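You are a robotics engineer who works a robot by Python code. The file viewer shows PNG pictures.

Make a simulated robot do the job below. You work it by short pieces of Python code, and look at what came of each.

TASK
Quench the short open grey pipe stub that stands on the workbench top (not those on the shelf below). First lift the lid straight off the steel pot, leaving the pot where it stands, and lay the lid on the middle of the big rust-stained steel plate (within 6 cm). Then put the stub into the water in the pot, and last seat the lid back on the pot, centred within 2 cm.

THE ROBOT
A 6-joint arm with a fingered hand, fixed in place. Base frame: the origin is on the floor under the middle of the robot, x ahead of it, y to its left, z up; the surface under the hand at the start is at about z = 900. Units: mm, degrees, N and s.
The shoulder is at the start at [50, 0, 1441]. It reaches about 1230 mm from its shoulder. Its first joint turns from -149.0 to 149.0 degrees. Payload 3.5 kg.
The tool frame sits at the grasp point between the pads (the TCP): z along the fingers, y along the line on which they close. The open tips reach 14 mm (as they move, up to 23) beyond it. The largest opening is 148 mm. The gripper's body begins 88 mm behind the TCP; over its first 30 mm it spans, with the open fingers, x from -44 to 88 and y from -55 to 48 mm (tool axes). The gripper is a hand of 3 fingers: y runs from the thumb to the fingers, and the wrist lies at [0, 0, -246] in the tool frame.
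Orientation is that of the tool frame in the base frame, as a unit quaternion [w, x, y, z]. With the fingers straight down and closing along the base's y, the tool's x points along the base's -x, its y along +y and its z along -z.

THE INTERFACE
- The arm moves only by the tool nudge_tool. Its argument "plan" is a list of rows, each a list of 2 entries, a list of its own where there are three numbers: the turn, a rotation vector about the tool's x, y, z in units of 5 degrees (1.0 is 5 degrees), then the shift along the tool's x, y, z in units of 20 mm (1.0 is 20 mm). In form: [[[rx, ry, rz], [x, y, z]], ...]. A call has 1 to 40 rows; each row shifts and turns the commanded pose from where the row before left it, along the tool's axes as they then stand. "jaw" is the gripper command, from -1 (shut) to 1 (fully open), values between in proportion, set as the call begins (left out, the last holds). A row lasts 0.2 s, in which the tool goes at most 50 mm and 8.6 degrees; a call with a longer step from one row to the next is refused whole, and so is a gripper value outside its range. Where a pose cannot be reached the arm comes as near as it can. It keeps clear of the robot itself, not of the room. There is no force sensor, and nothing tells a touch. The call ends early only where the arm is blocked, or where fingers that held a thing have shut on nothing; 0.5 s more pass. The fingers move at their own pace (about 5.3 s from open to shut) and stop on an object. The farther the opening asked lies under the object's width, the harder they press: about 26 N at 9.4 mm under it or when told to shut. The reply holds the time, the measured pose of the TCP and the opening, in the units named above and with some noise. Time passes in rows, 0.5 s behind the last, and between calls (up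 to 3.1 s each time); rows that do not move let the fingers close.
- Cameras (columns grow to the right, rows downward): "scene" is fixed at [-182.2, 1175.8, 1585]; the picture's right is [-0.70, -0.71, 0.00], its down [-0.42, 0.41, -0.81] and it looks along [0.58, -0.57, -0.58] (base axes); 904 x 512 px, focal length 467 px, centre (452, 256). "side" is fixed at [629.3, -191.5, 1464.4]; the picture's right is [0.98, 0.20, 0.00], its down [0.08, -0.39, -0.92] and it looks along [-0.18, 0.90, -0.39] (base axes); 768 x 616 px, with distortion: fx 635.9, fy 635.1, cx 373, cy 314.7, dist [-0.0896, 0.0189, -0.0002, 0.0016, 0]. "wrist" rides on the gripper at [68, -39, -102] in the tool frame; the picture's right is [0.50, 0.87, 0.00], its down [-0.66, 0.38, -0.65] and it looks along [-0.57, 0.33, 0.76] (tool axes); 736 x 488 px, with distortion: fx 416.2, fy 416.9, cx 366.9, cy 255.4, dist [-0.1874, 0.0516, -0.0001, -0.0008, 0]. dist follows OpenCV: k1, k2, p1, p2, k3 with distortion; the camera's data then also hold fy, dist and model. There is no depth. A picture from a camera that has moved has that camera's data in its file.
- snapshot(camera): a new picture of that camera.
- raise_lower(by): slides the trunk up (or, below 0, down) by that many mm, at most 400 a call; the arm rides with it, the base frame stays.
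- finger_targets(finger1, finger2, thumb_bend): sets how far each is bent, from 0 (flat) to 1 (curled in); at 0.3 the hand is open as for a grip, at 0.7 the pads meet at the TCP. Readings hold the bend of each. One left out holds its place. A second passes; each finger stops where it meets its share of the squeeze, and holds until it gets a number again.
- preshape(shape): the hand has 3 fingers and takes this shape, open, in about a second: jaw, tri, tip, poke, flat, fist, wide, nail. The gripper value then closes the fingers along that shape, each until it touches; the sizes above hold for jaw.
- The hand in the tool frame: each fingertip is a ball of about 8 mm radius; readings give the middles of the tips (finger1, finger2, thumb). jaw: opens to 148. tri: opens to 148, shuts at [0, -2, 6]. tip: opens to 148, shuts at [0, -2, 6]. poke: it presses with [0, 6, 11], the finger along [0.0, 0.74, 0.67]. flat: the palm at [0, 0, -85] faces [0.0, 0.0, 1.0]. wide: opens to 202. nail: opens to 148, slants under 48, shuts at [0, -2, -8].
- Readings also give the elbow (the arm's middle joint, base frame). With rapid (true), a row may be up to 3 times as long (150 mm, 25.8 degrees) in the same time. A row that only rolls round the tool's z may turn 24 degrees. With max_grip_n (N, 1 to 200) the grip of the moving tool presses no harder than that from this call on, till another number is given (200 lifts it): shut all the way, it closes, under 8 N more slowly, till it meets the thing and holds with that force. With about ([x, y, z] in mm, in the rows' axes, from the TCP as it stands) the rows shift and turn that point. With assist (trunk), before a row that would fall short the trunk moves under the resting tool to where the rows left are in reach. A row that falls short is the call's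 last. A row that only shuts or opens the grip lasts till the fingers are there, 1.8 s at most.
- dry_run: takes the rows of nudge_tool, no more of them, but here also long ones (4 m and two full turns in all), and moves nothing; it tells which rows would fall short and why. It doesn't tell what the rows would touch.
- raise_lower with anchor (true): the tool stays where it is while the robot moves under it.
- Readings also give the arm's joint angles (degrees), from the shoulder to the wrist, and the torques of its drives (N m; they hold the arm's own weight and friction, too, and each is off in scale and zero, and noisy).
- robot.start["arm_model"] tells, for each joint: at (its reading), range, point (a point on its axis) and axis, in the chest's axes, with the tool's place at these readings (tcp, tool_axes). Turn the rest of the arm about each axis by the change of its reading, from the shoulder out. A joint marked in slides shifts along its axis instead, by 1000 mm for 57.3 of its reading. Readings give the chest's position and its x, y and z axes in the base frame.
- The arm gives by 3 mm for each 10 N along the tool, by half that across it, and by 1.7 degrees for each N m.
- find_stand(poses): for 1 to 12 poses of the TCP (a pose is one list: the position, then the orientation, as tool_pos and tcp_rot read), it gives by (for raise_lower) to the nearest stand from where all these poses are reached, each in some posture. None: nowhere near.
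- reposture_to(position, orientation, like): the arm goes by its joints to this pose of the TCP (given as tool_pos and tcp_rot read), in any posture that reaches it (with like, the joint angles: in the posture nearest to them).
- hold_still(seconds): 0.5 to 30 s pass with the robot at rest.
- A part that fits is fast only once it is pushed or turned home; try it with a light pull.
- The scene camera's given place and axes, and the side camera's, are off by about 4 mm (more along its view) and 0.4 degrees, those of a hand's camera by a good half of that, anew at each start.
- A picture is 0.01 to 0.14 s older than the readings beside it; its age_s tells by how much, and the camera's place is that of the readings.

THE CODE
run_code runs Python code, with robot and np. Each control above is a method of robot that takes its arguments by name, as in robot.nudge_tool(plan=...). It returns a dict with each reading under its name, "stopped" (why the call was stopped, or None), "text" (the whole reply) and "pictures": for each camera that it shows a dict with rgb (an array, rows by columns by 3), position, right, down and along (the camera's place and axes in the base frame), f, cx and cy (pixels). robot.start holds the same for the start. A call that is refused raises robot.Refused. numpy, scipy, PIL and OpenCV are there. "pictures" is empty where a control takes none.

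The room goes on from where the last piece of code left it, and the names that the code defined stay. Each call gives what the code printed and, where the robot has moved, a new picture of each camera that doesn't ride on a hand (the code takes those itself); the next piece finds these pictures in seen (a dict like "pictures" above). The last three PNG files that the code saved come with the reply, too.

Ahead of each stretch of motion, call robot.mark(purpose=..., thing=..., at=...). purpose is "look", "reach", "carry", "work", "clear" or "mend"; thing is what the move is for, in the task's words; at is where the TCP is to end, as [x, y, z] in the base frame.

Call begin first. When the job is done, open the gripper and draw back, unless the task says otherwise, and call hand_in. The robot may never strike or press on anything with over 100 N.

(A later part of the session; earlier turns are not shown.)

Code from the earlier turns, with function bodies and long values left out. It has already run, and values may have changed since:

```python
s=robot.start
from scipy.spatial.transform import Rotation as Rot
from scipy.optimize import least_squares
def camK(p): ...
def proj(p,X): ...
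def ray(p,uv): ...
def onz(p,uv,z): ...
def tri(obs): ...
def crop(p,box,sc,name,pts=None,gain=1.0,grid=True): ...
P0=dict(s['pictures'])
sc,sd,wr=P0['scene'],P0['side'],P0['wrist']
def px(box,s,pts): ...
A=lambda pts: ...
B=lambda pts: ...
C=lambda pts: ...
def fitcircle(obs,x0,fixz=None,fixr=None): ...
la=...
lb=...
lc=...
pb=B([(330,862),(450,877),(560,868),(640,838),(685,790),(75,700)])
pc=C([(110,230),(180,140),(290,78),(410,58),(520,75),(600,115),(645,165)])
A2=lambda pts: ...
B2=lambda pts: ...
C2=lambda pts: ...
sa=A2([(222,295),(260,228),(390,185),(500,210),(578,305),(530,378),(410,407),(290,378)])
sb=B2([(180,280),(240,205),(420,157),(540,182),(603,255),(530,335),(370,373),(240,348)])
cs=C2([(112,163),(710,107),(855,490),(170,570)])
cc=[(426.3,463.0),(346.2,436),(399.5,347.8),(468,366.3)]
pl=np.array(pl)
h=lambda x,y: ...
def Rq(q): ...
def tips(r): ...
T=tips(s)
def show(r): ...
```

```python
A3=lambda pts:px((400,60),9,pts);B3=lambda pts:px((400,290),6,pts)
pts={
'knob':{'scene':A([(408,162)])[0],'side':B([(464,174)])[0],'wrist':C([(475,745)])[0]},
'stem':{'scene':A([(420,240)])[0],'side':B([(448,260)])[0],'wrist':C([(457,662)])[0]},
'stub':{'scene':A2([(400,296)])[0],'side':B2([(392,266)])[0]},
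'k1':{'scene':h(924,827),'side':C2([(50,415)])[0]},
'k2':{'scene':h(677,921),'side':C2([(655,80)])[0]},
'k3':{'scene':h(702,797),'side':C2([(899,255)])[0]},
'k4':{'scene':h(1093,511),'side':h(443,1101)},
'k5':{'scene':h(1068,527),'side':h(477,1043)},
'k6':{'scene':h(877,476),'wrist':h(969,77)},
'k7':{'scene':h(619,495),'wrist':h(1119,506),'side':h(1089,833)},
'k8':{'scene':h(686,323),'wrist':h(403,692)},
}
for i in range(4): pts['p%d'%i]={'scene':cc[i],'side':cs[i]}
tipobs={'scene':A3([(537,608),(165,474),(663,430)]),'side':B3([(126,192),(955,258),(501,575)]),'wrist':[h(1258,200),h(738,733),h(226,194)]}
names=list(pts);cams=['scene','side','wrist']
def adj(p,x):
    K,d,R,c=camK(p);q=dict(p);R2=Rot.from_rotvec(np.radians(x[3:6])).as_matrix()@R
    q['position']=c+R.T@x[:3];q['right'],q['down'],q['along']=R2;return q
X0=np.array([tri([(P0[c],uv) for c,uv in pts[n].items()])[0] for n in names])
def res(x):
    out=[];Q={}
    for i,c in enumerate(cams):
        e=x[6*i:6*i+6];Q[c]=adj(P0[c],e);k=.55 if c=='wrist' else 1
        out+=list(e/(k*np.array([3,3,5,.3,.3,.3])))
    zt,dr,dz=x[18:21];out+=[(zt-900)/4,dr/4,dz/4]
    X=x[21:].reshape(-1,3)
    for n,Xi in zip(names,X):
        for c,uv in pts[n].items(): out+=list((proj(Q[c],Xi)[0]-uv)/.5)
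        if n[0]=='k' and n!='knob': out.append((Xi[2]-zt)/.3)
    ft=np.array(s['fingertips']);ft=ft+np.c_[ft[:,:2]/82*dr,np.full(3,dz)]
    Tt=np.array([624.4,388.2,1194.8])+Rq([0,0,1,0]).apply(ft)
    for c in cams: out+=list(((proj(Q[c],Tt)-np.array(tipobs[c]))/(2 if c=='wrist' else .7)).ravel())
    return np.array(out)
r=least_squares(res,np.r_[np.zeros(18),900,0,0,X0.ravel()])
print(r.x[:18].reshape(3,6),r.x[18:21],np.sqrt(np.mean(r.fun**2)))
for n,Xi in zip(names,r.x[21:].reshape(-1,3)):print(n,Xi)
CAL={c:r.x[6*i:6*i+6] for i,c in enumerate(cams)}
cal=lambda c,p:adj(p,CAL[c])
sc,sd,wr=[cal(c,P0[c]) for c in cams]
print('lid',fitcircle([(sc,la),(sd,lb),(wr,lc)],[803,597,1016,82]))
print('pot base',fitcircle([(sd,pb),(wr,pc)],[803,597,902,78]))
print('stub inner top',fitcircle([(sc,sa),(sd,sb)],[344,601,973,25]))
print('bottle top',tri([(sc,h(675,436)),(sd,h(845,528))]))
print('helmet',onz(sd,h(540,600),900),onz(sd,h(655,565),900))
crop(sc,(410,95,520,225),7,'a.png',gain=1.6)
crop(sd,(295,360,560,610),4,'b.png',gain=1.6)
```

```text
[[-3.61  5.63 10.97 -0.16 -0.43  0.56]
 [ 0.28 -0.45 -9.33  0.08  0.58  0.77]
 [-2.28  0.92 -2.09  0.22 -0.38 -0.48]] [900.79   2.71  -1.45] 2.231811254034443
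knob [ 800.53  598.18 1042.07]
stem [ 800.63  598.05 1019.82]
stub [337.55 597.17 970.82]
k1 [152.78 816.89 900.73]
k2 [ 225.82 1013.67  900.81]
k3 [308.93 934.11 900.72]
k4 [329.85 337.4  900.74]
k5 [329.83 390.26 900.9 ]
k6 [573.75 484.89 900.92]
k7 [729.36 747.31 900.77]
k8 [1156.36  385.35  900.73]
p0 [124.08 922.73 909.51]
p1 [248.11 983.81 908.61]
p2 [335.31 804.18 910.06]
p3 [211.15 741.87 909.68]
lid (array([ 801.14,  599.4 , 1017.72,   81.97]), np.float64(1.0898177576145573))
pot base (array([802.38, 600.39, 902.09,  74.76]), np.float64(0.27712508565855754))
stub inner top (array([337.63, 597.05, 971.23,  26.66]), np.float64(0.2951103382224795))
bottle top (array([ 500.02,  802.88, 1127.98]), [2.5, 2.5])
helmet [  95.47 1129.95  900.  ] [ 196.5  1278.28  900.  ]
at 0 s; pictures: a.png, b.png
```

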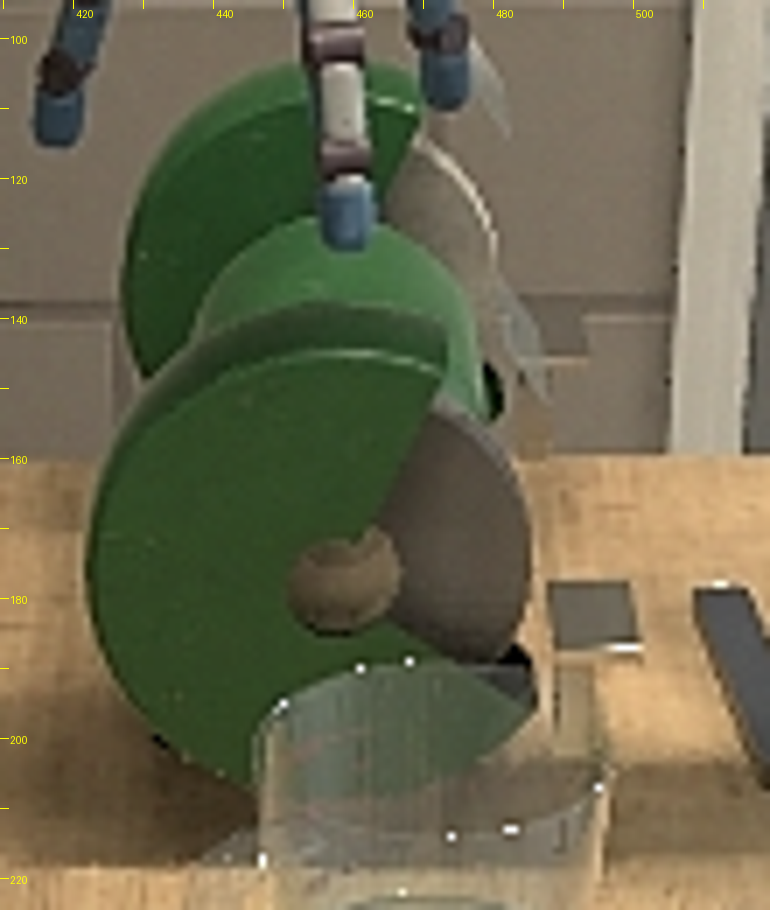

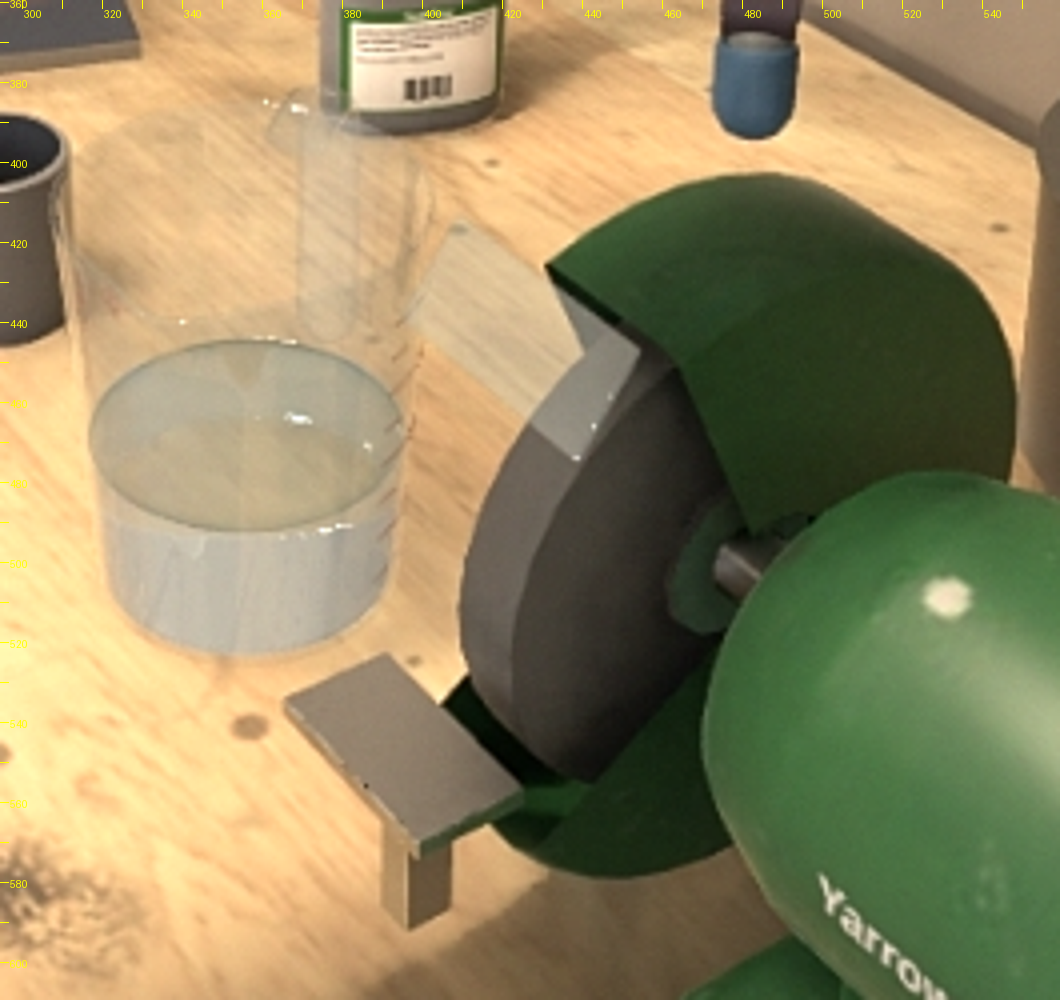

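```python
r=least_squares(res,r.x,loss='cauchy',f_scale=2)
print(r.x[:18].reshape(3,6),r.x[18:21],np.sqrt(np.mean(r.fun**2)))
CAL={c:r.x[6*i:6*i+6] for i,c in enumerate(cams)}
for n,Xi in zip(names,r.x[21:].reshape(-1,3)):print(n,Xi,{c:proj(cal(c,P0[c]),Xi)[0]-uv for c,uv in pts[n].items()})
print(r.fun[-18:].reshape(3,6))
sc,sd,wr=[cal(c,P0[c]) for c in cams]
print('lid',fitcircle([(sc,la),(sd,lb),(wr,lc)],[803,597,1016,82]))
print('stub inner top',fitcircle([(sc,sa),(sd,sb)],[344,601,973,25]))
A4=lambda pts:px((410,95),7,pts);B4=lambda pts:px((295,360),4,pts)
print('guard corner',tri([(sc,A4([(445,372)])[0]),(sd,B4([(547,265)])[0])]))
print('guard corner2',tri([(sc,A4([(446,322)])[0]),(sd,B4([(680,366)])[0]),(wr,h(497,42))]))
print('shield',tri([(sc,A4([(497,320)])[0]),(sd,B4([(453,220)])[0])]))
# boom underside: project lines at several depths under the boom axis
ax=np.array([.8281,.5607,0]);L=[]
for dz in(-40,-50,-60):
    for t in range(250,700,10):L.append(np.array([50,0,1440.8+dz])+ax*t)
crop(sc,(420,0,760,130),4,'a.png',pts=proj(sc,L),gain=2)
```

```text
[[-1.03  2.79  3.59  0.12 -0.05 -0.43]
 [-1.09 -2.05 -0.29  0.22  0.29  0.13]
 [-1.21  0.62  0.17  0.09 -0.1   0.01]] [898.71   1.71  -0.65] 2.944282774640632
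knob [ 800.75  597.79 1039.46] {'scene': array([-0.02,  0.15]), 'side': array([-0.16,  0.05]), 'wrist': array([-0.09,  0.15])}
stem [ 800.85  597.57 1017.27] {'scene': array([0.01, 0.01]), 'side': array([ 0.04, -0.05]), 'wrist': array([-0.  , -0.04])}
stub [338.91 602.8  969.71] {'scene': array([0.2 , 0.08]), 'side': array([ 0.14, -0.06])}
k1 [155.5  824.71 898.73] {'scene': array([0.04, 0.04]), 'side': array([0.06, 0.04])}
k2 [ 231.6  1021.31  898.73] {'scene': array([0.11, 0.08]), 'side': array([ 0.17, -0.01])}
k3 [314.35 940.39 898.68] {'scene': array([0.19, 0.03]), 'side': array([ 0.18, -0.28])}
k4 [327.35 346.53 898.64] {'scene': array([ 0.19, -0.36]), 'side': array([ 0.04, -0.15])}
k5 [327.94 399.11 898.82] {'scene': array([-0.4 ,  0.46]), 'side': array([-0.11,  0.25])}
k6 [575.24 483.1  898.69] {'scene': array([ 0.05, -0.17]), 'wrist': array([0.04, 0.01])}
k7 [725.51 738.64 898.74] {'scene': array([13.84,  7.  ]), 'wrist': array([ 0.09, -0.03]), 'side': array([0.16, 0.1 ])}
k8 [1161.6   385.48  898.68] {'scene': array([ 0.15, -0.63]), 'wrist': array([0.13, 0.01])}
p0 [127.66 930.75 907.8 ] {'scene': array([0., 0.]), 'side': array([ 0., -0.])}
p1 [253.71 990.87 906.65] {'scene': array([-0.25, -0.13]), 'side': array([-0.36,  0.18])}
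p2 [339.01 809.7  908.57] {'scene': array([-0.26, -0.13]), 'side': array([-0.24,  0.12])}
p3 [213.32 749.18 908.4 ] {'scene': array([-0.03, -0.01]), 'side': array([-0.03,  0.01])}
[[-0.25  0.52 -0.39  0.28  0.43  0.11]
 [ 0.17 -0.04 -0.07 -0.21 -0.01 -0.24]
 [-0.65 -0.1   0.42  0.45 -0.19 -0.27]]
lid (array([ 800.66,  597.54, 1016.02,   81.35]), np.float64(0.3826789734207189))
stub inner top (array([338.9 , 602.82, 970.1 ,  26.6 ]), np.float64(0.17238383445971484))
guard corner (array([ 576.36,  353.86, 1109.47]), [0.6, 0.6])
guard corner2 (array([ 611.19,  319.06, 1108.08]), [1.6, 1.0, 1.5])
shield (array([ 556.8 ,  343.48, 1129.37]), [4.6, 4.6])
at 0 s; pictures: a.png
```

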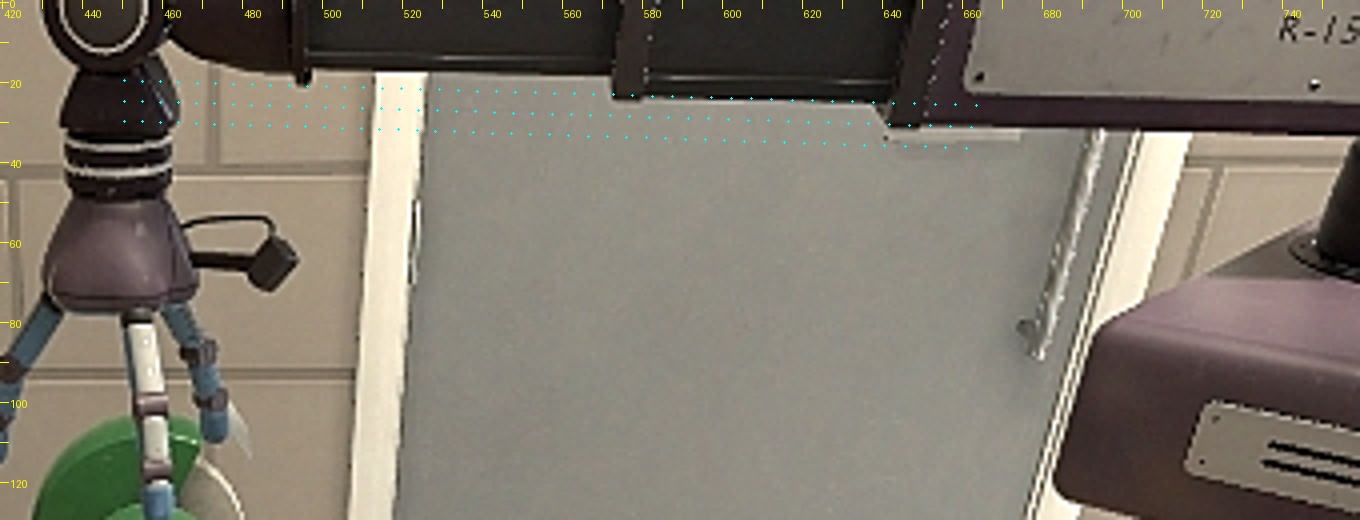

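```python
R0=Rq([0,0,1,0])
last=s
def rd(r):
    global last
    last=r
    print({k:r[k] for k in('stopped','time_s','tool_pos','tcp_rot','opening','bend','fingertips','joint torques','chest position')})
    return r
def rows_to(xy,via=None,vmax=42,nmin=2):
    p0=np.array(last['tool_pos'][:2]);p1=np.array(xy,float)
    c=(p0+p1)/2 if via is None else 2*np.array(via,float)-(p0+p1)/2
    u=np.linspace(0,1,400)[:,None];Q=(1-u)**2*p0+2*u*(1-u)*c+u**2*p1
    S=np.r_[0,np.cumsum(np.linalg.norm(np.diff(Q,axis=0),axis=1))]
    n=nmin
    while True:
        k=np.arange(n)+.5;w=np.sin(np.pi/2*np.clip(np.minimum(k,n-k)/4.5,0,1))**1.5;w=w/w.sum()*S[-1]
        if w.max()<=min(vmax,4+3.5*n):break
        n+=1
    ss=np.r_[0,np.cumsum(w)];W=np.c_[np.interp(ss,S,Q[:,0]),np.interp(ss,S,Q[:,1]),np.zeros(n+1)]
    return [[[0,0,0],(R0.inv().apply(d)/20).tolist()] for d in np.diff(W,axis=0)]
jaw=lambda o:-1+2*o/148
def snap(c): return cal(c,robot.snapshot(camera=c)['pictures'][c])
def circ(x,y,z,r,n=48):
    t=np.linspace(0,2*np.pi,n,endpoint=False);return np.c_[x+r*np.cos(t),y+r*np.sin(t),np.full(n,z)]
POT=np.array([800.7,597.6]);STUB=np.array([338.9,602.8]);PLATE=np.array([233.4,870.1])
robot.mark(purpose='reach',thing='lid of the steel pot',at=[800.7,597.6,1043])
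plan=rows_to(POT);print(len(plan))
rd(robot.nudge_tool(plan=plan,jaw=jaw(60)))
w1=snap('wrist')
crop(w1,(0,0,736,488),2,'c.png',pts=proj(w1,np.r_[circ(*POT,1016,81.4),circ(*POT,1040,15,16)]),gain=1.6,grid=False)
```

```text
11
{'stopped': None, 'time_s': 2.8, 'tool_pos': [801.4, 599.6, 1194.8], 'tcp_rot': [0.0, 0.0, 1.0, -0.001], 'opening': 61.0, 'bend': [0.54, 0.54, 0.53], 'fingertips': [[32.7, 19.6, 5.9], [-33.1, 18.9, 5.7], [0.1, -37.9, 6.3]], 'joint torques': [-0.61, 0.05, 0.29, 0.35, 0.0, 0.07, 0.03], 'chest position': [0.3, 0.5, 1440.8]}
at 3 s; pictures: scene, side, c.png
```

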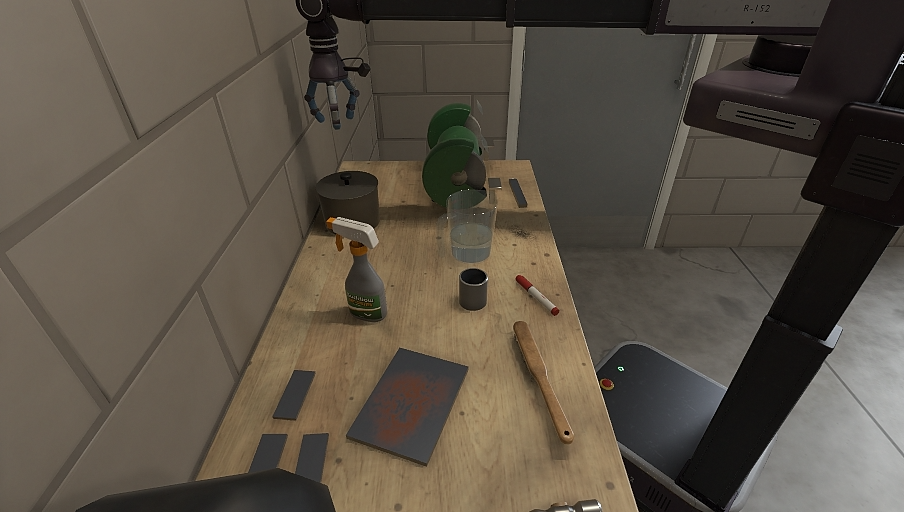

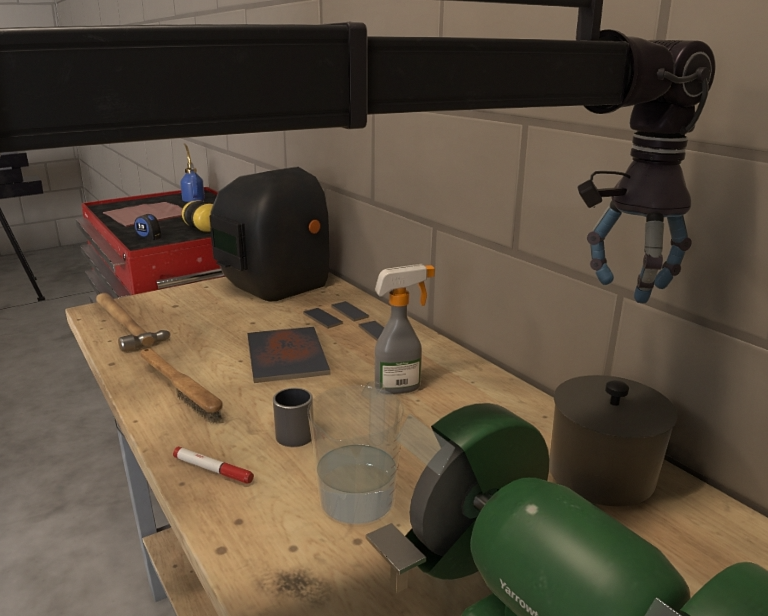

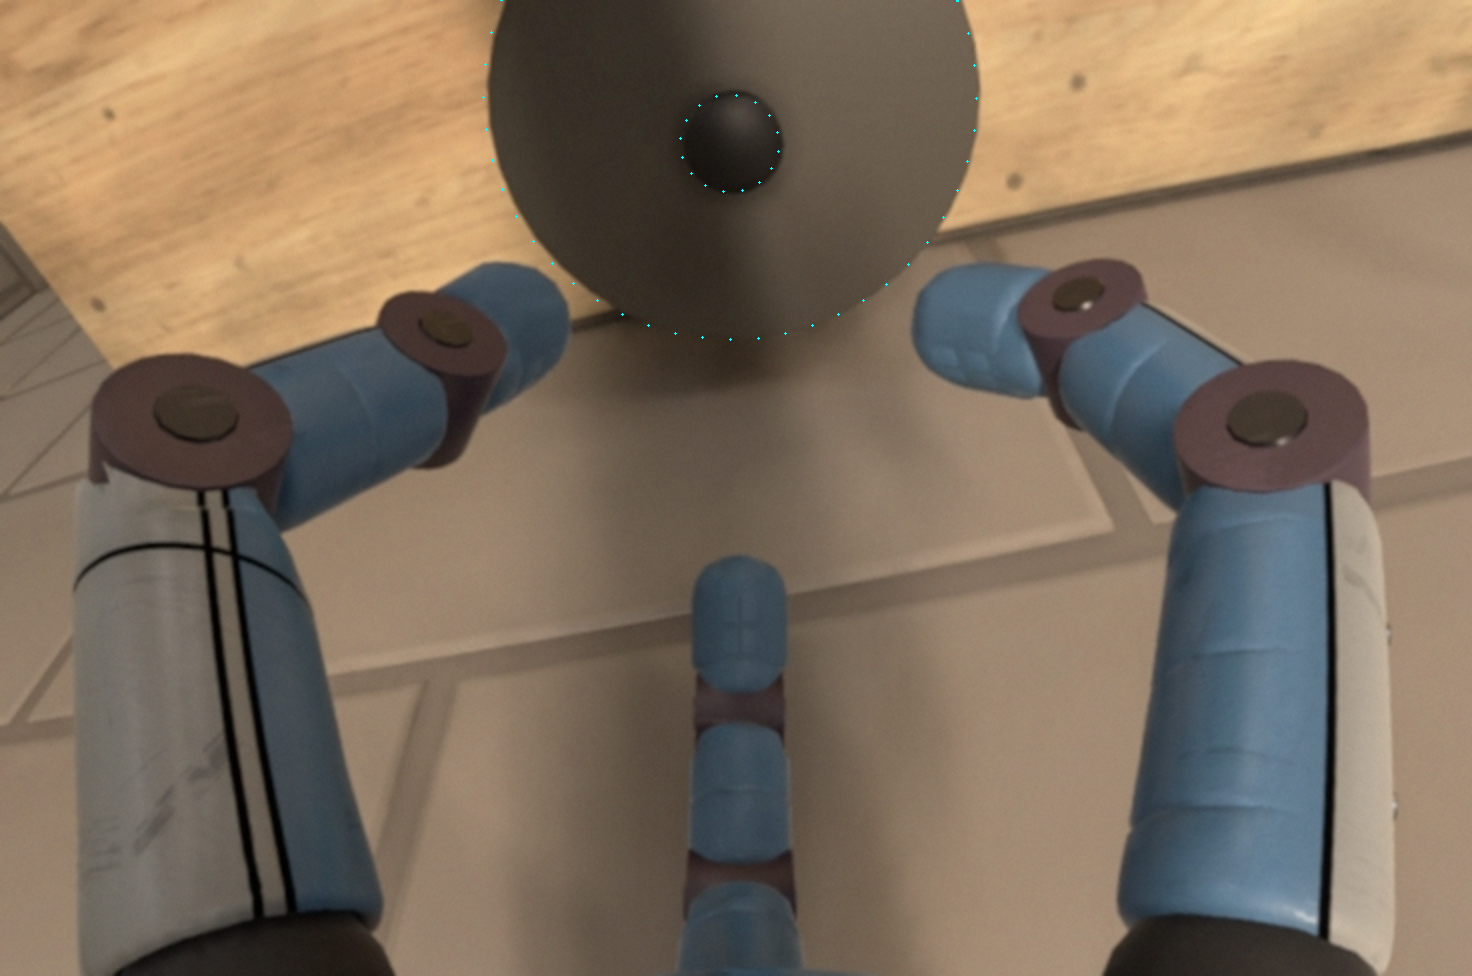

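```python
print(w1['position']-wr['position'])
S1=dict(seen)
rd(robot.raise_lower(by=1040-1194.8))
w2=snap('wrist');sd2=snap('side')
crop(w2,(184,120,552,364),4,'c.png',pts=proj(w2,np.r_[circ(*POT,1043,15,16),circ(*POT,1036,15,16),tips(last)]),gain=1.8,grid=False)
crop(sd2,(540,300,700,450),6,'b.png',pts=proj(sd2,tips(last)),gain=1.8)
```

```text
[176.5 212.5  -0.8]
{'stopped': None, 'time_s': 5.1, 'tool_pos': [801.3, 599.8, 1040.3], 'tcp_rot': [0.0, 0.0, 1.0, -0.001], 'opening': 60.9, 'bend': [0.54, 0.54, 0.53], 'fingertips': [[32.7, 19.6, 5.9], [-33.1, 18.9, 5.7], [0.1, -37.9, 6.3]], 'joint torques': [-0.41, 0.06, -0.13, -0.2, -0.03, -0.02, 0.01], 'chest position': [-0.9, 0.4, 1286.3]}
at 5 s; pictures: scene, side, c.png, b.png
```

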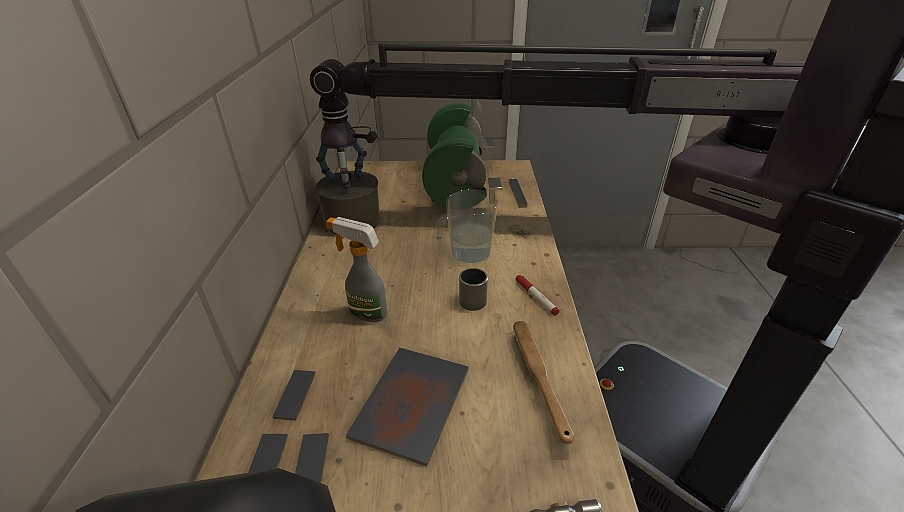

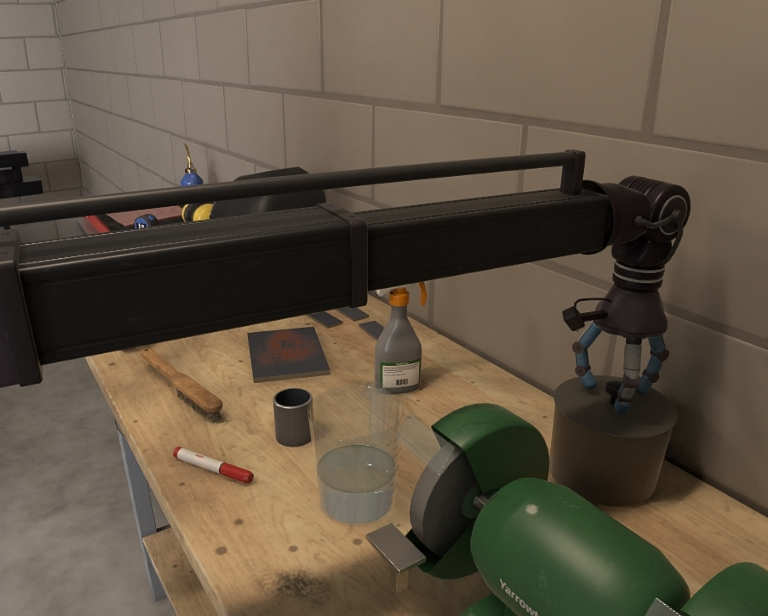

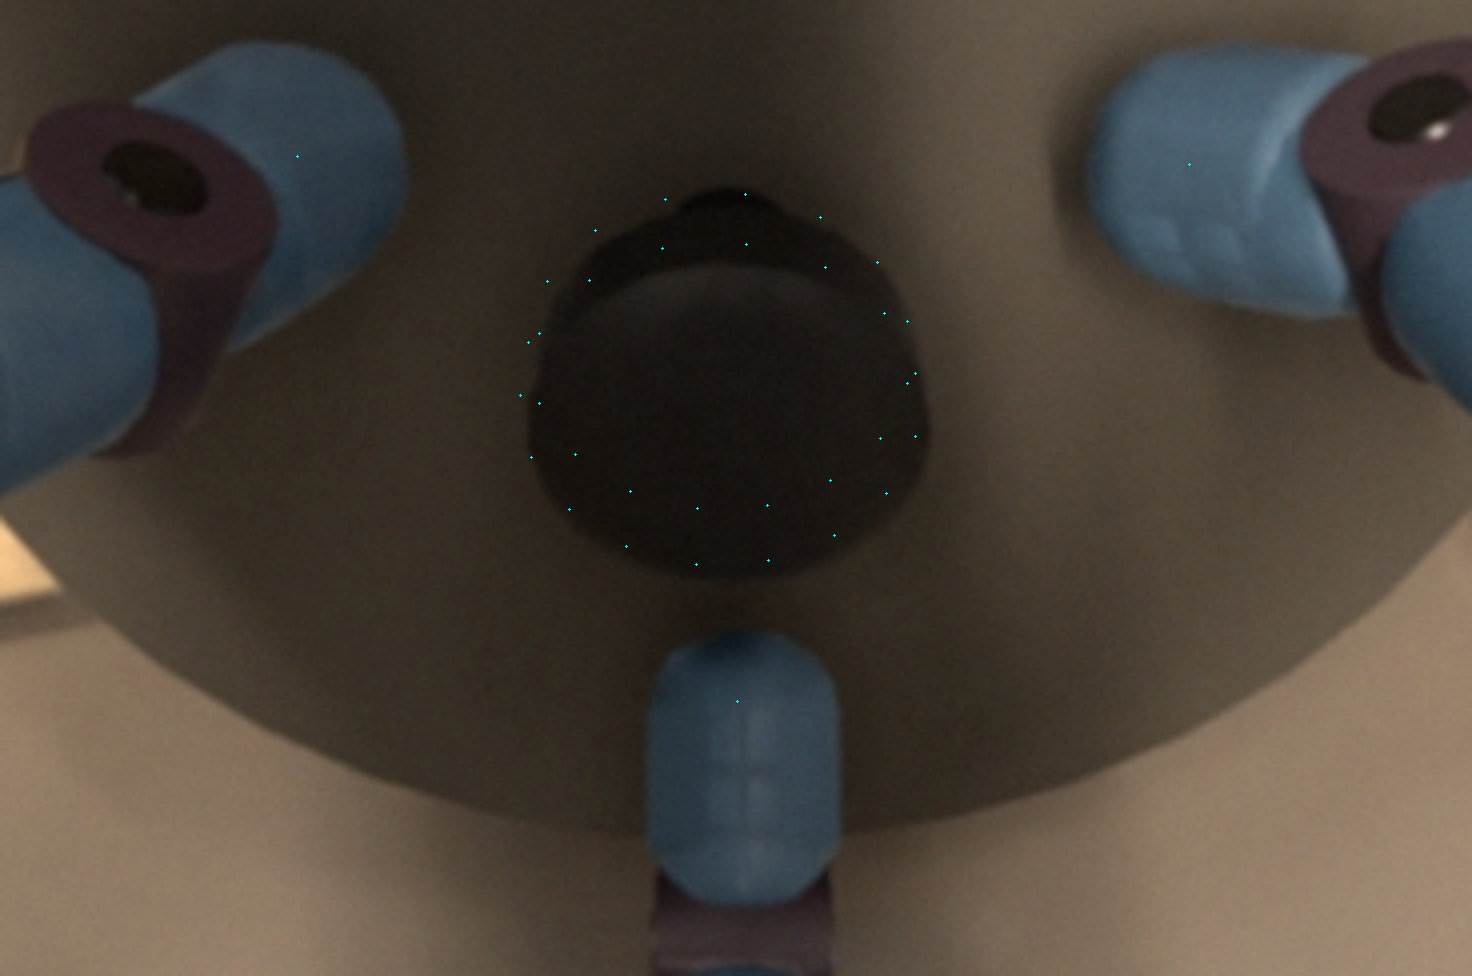

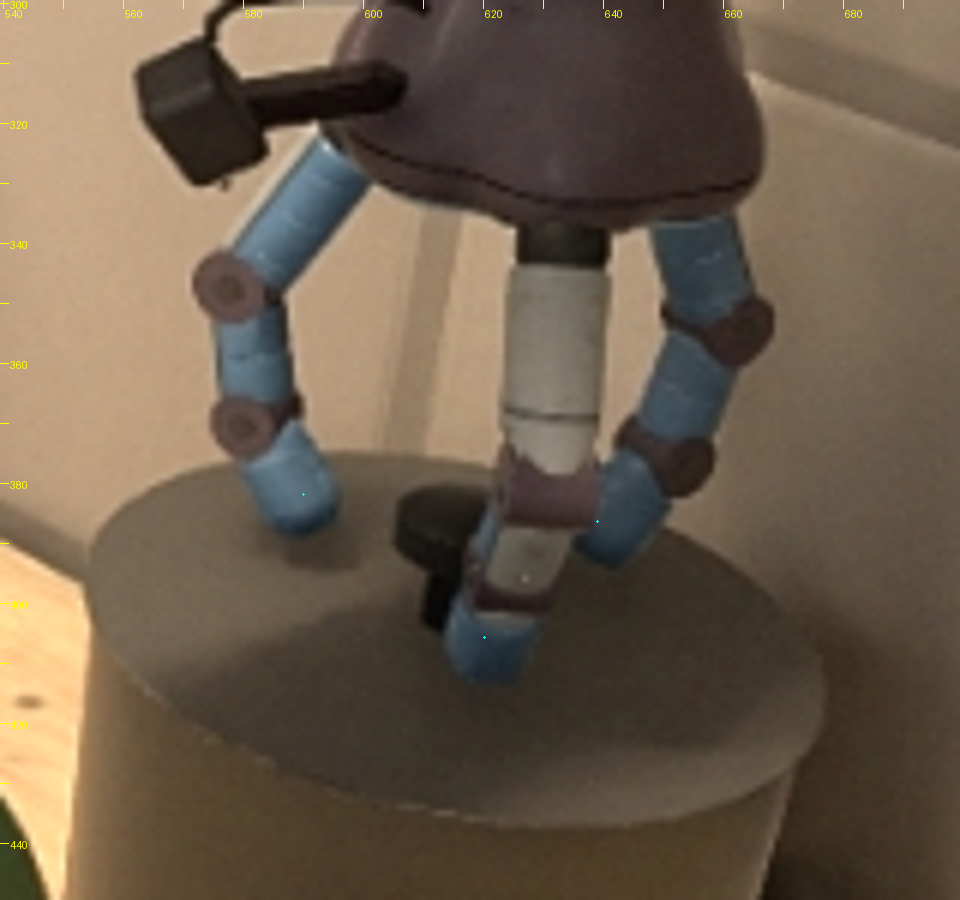

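```python
Z=[[0,0,0],[0,0,0]]
rd(robot.nudge_tool(plan=[Z],jaw=-1))
w3=snap('wrist');sd3=snap('side')
crop(w3,(184,120,552,364),4,'c.png',pts=proj(w3,np.r_[circ(*POT,1043,15,16),tips(last)]),gain=1.8,grid=False)
crop(sd3,(540,300,700,450),6,'b.png',pts=proj(sd3,circ(*POT,1016,81.4)),gain=1.8)
```

```text
{'stopped': None, 'time_s': 7.4, 'tool_pos': [801.4, 600.0, 1040.1], 'tcp_rot': [0.0, 0.0, 1.0, -0.001], 'opening': 24.3, 'bend': [0.7, 0.7, 0.64], 'fingertips': [[9.7, 6.2, 2.4], [-8.8, 5.1, 1.4], [0.4, -13.9, 1.3]], 'joint torques': [0.01, 0.06, -0.04, -0.05, -0.01, 0.0, 0.0], 'chest position': [-0.7, 0.5, 1286.3]}
at 7 s; pictures: scene, side, c.png, b.png
```

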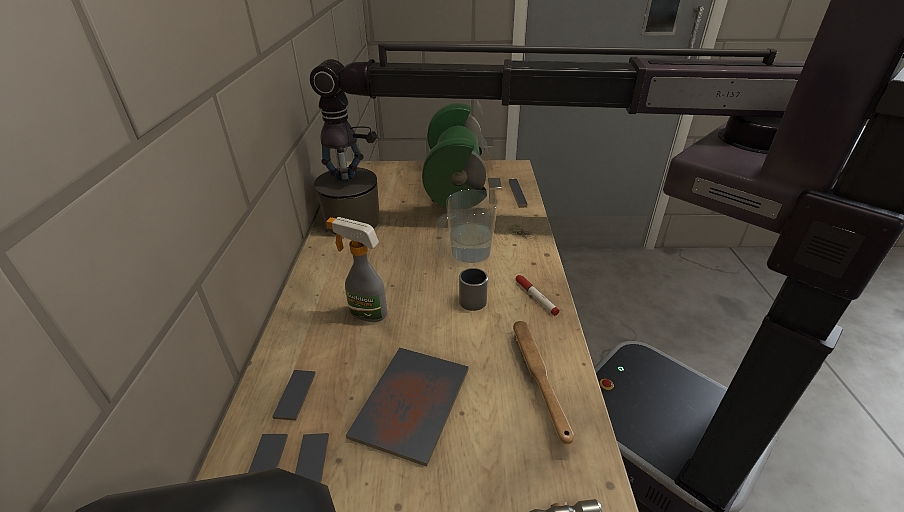

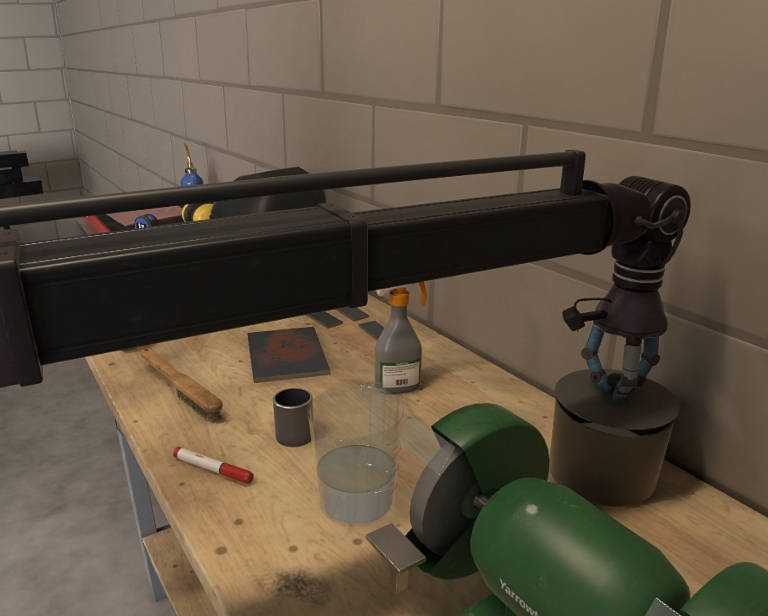

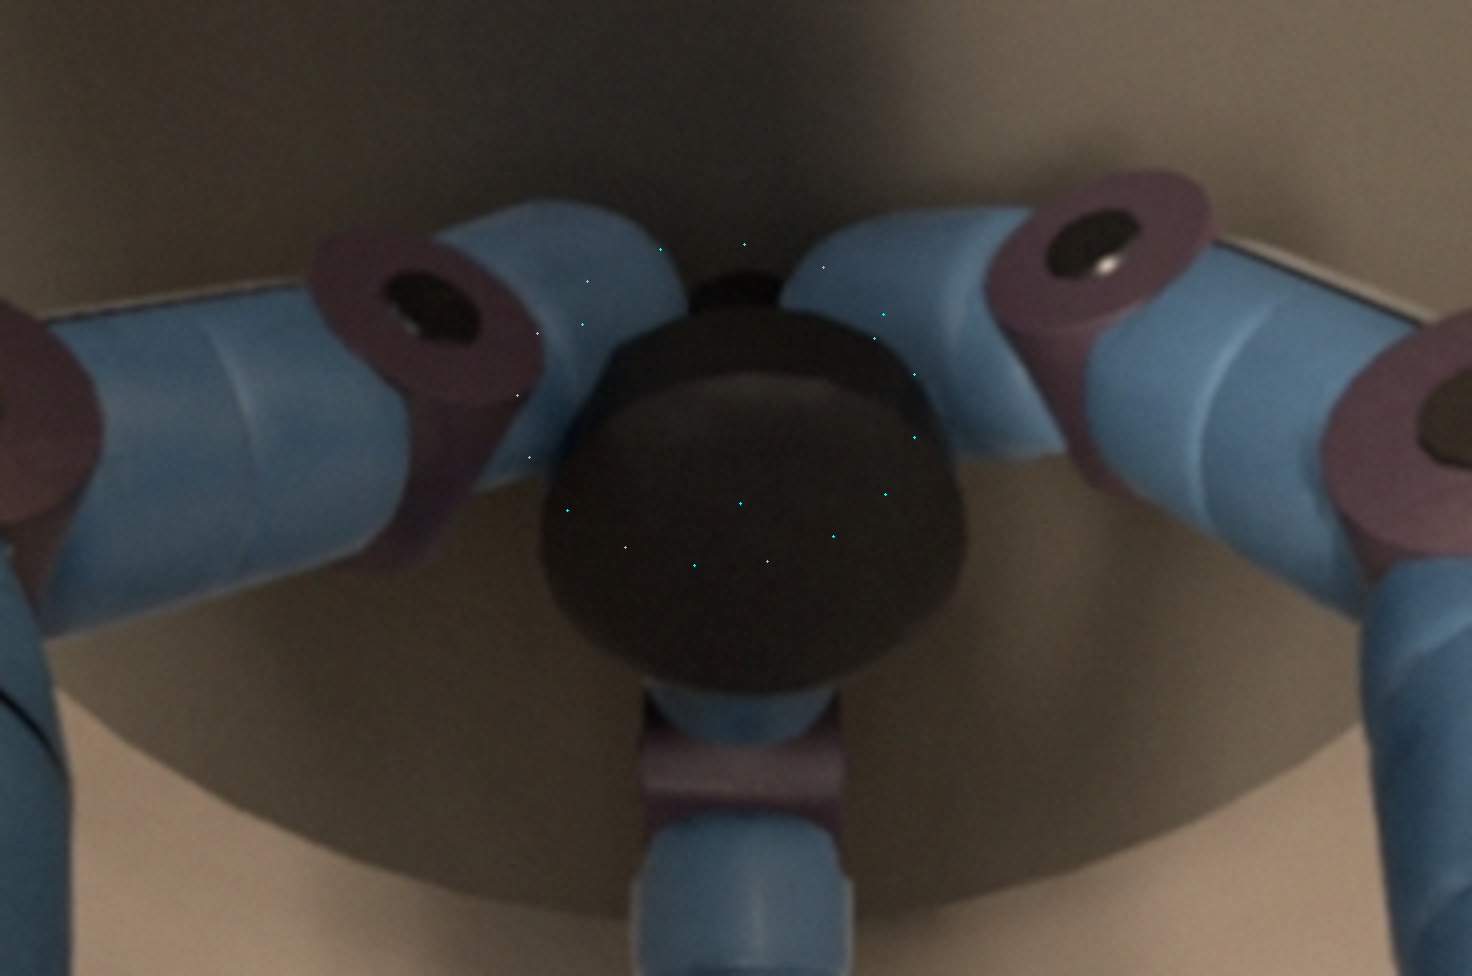

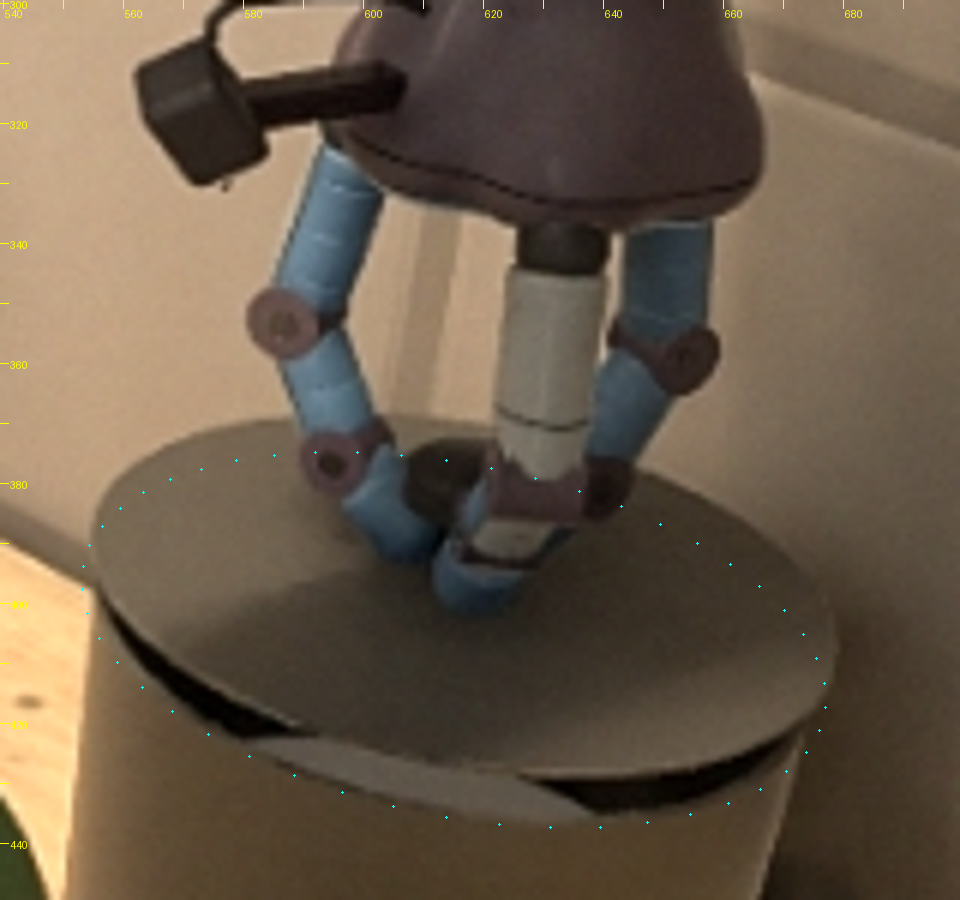

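```python
robot.mark(purpose='carry',thing='lid of the steel pot',at=[233.4,870.1,932])
rd(robot.raise_lower(by=150))
sd4=snap('side');sc4=snap('scene')
crop(sd4,(540,220,740,520),4,'b.png',pts=proj(sd4,circ(801.4,599.5,1177,81.4)),gain=1.8)
crop(sc4,(280,80,400,240),7,'a.png',pts=proj(sc4,circ(801.4,599.5,1177,81.4)),gain=1.8)
```

```text
{'stopped': None, 'time_s': 9.8, 'tool_pos': [801.7, 600.7, 1189.7], 'tcp_rot': [0.0, 0.0, 1.0, -0.001], 'opening': 23.7, 'bend': [0.7, 0.71, 0.64], 'fingertips': [[9.9, 6.6, 2.9], [-8.8, 5.1, 1.4], [-0.2, -12.4, 1.5]], 'joint torques': [-0.12, 0.05, 0.06, 0.16, 0.01, -0.03, 0.0], 'chest position': [0.6, -0.2, 1436.4]}
at 10 s; pictures: scene, side, b.png, a.png
```

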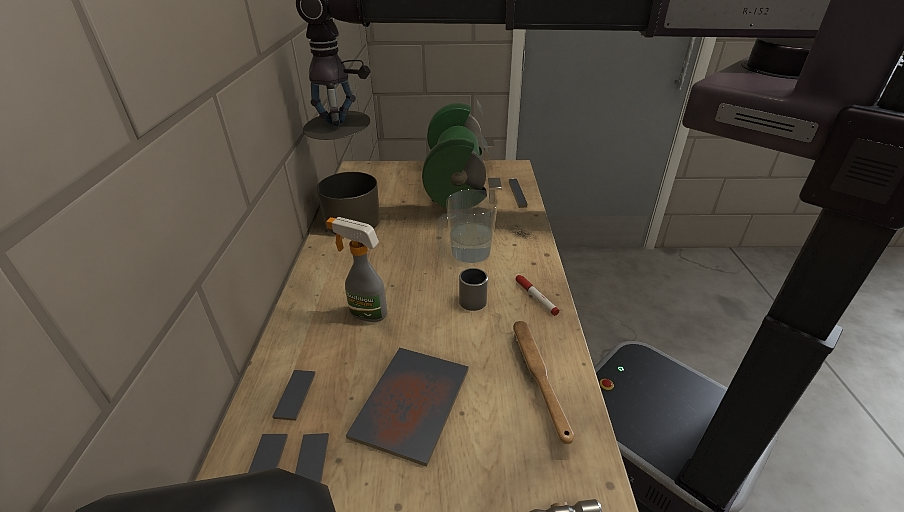

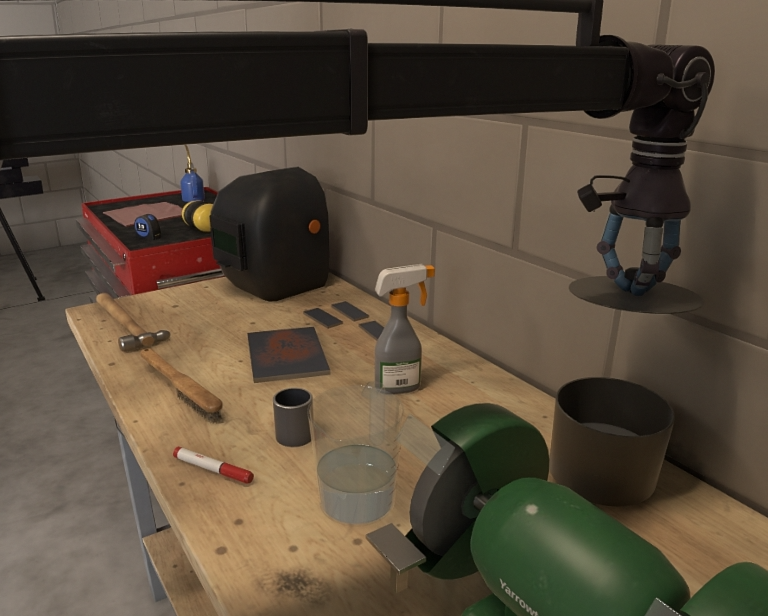

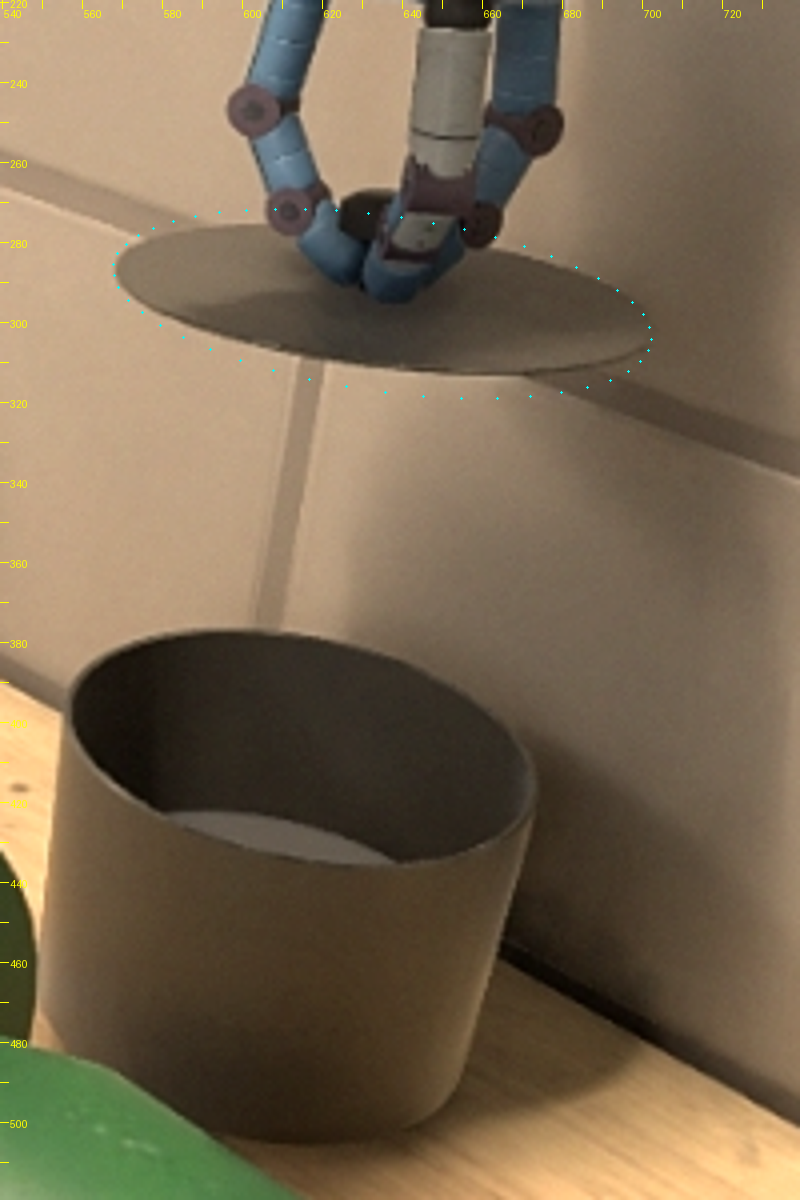

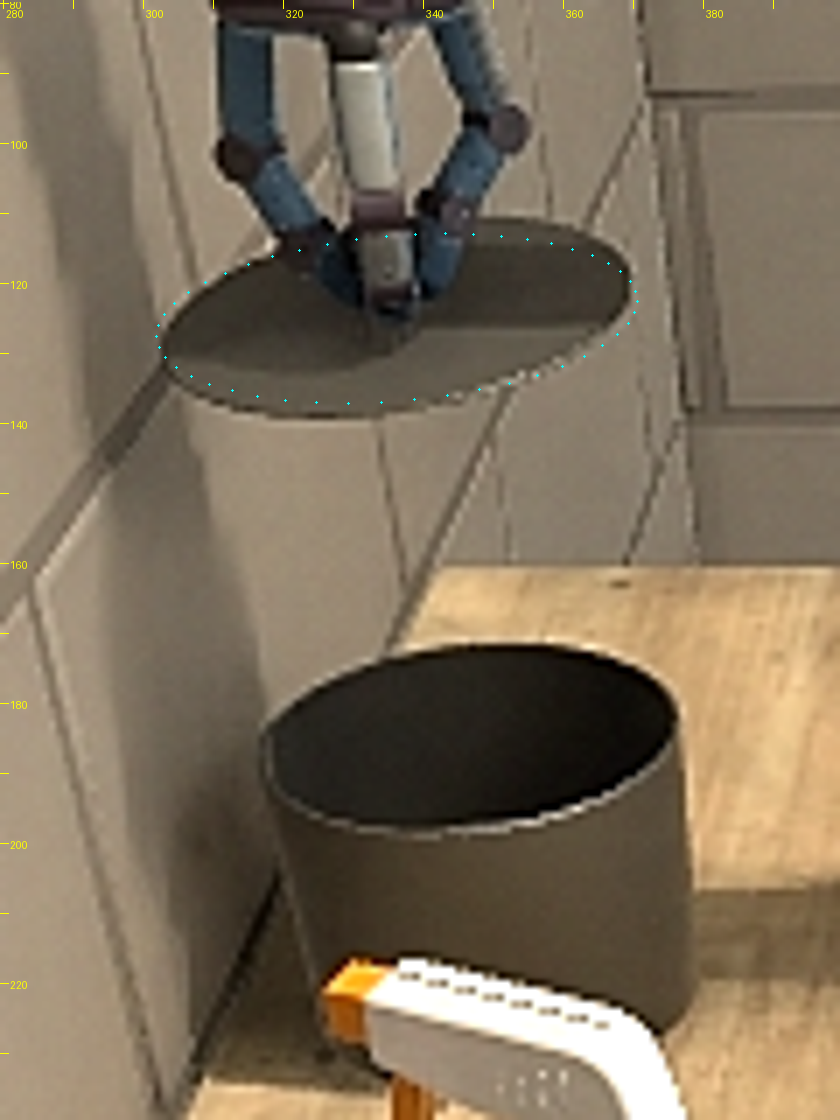

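```python
def fitdisc(obs,x0,r):
    def res(x):
        t=np.linspace(0,2*np.pi,721)
        X=Rot.from_rotvec(np.radians([x[3],x[4],0])).apply(np.c_[r*np.cos(t),r*np.sin(t),0*t])+x[:3]
        out=[]
        for p,pts in obs:
            uv=proj(p,X); a=uv[:-1];b=uv[1:];ab=b-a
            for q in pts:
                q=np.array(q);tt=np.clip(((q-a)*ab).sum(1)/(ab*ab).sum(1),0,1)
                e=q-(a+ab*tt[:,None]);dd=np.linalg.norm(e,axis=1);i=dd.argmin()
                out.append(dd[i]*np.sign(ab[i,0]*e[i,1]-ab[i,1]*e[i,0]))
        return out
    q=least_squares(res,np.r_[x0,0,0]); return q.x,np.sqrt(np.mean(q.fun**2))
Bq=lambda p:px((540,220),4,p);Aq=lambda p:px((280,80),7,p)
print('lid',fitdisc([(sd4,Bq([(114,270),(150,236),(240,222),(520,252),(600,285),(652,335),(600,366),(500,375),(380,366),(250,341),(160,310)])),(sc4,Aq([(160,357),(200,300),(270,258),(520,217),(600,238),(633,283),(590,340),(500,385),(400,412),(300,418),(200,398)]))],[801,600,1177],81.4))
print('rim outer',fitcircle([(sd4,Bq([(63,715),(110,652),(220,628),(350,645),(460,690),(538,780),(500,843),(390,868),(260,853),(150,812)])),(sc4,Aq([(260,758),(310,690),(400,652),(510,641),(620,660),(682,715),(630,785),(530,825),(420,835),(310,812)]))],[800,597,1014,78]))
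print('rim inner',fitcircle([(sd4,Bq([(71,715),(115,656),(220,632),(350,649),(457,693),(530,780),(496,838),(390,862),(260,847),(153,806)]))],[800,597,1014,76],fixz=1014))
for q in Bq([(170,813),(230,811),(300,823),(350,838),(395,858)]):
    for z in np.arange(1000,900,-.5):
        X=onz(sd4,q,z)
        if X[1]>600 and np.linalg.norm(X[:2]-POT)>75.5: print('water',z);break
```

```text
lid (array([ 801.25,  600.17, 1178.01,   -4.57,    0.2 ]), np.float64(0.4024974410902009))
rim outer (array([ 800.32,  596.84, 1015.28,   77.9 ]), np.float64(0.1946202701914777))
rim inner (array([ 801.11,  599.3 , 1014.  ,   75.27]), np.float64(0.3287266688403525))
water 936.5
water 937.5
water 937.0
water 937.5
water 938.0
at 10 s; pictures: none, as the robot has not moved
```

```python
POT=np.array([800.6,597.5])
robot.mark(purpose='carry',thing='lid of the steel pot',at=[233.4,870.1,926.5])
plan=rows_to(PLATE);print(len(plan))
rd(robot.nudge_tool(plan=plan))
sd5=snap('side');sc5=snap('scene')
c5=circ(*last['tool_pos'][:2],last['tool_pos'][2]-12,81.4)
crop(sd5,(200,120,360,260),6,'b.png',pts=proj(sd5,c5),gain=1.8)
crop(sc5,(300,190,480,340),6,'a.png',pts=proj(sc5,c5),gain=1.8)
```

```text
19
{'stopped': None, 'time_s': 11.5, 'tool_pos': [659.1, 668.4, 1190.1], 'tcp_rot': [0.001, 0.0, 1.0, -0.002], 'opening': 23.7, 'bend': [0.7, 0.7, 0.64], 'fingertips': [[10.5, 6.9, 2.6], [-8.8, 6.4, 1.8], [-0.2, -12.4, 1.5]], 'joint torques': [-0.01, 0.06, 0.08, 0.12, 0.09, -0.13, -0.05], 'chest position': [1.2, 1.2, 1437.8]}
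at 11 s; pictures: scene, side, b.png, a.png
```

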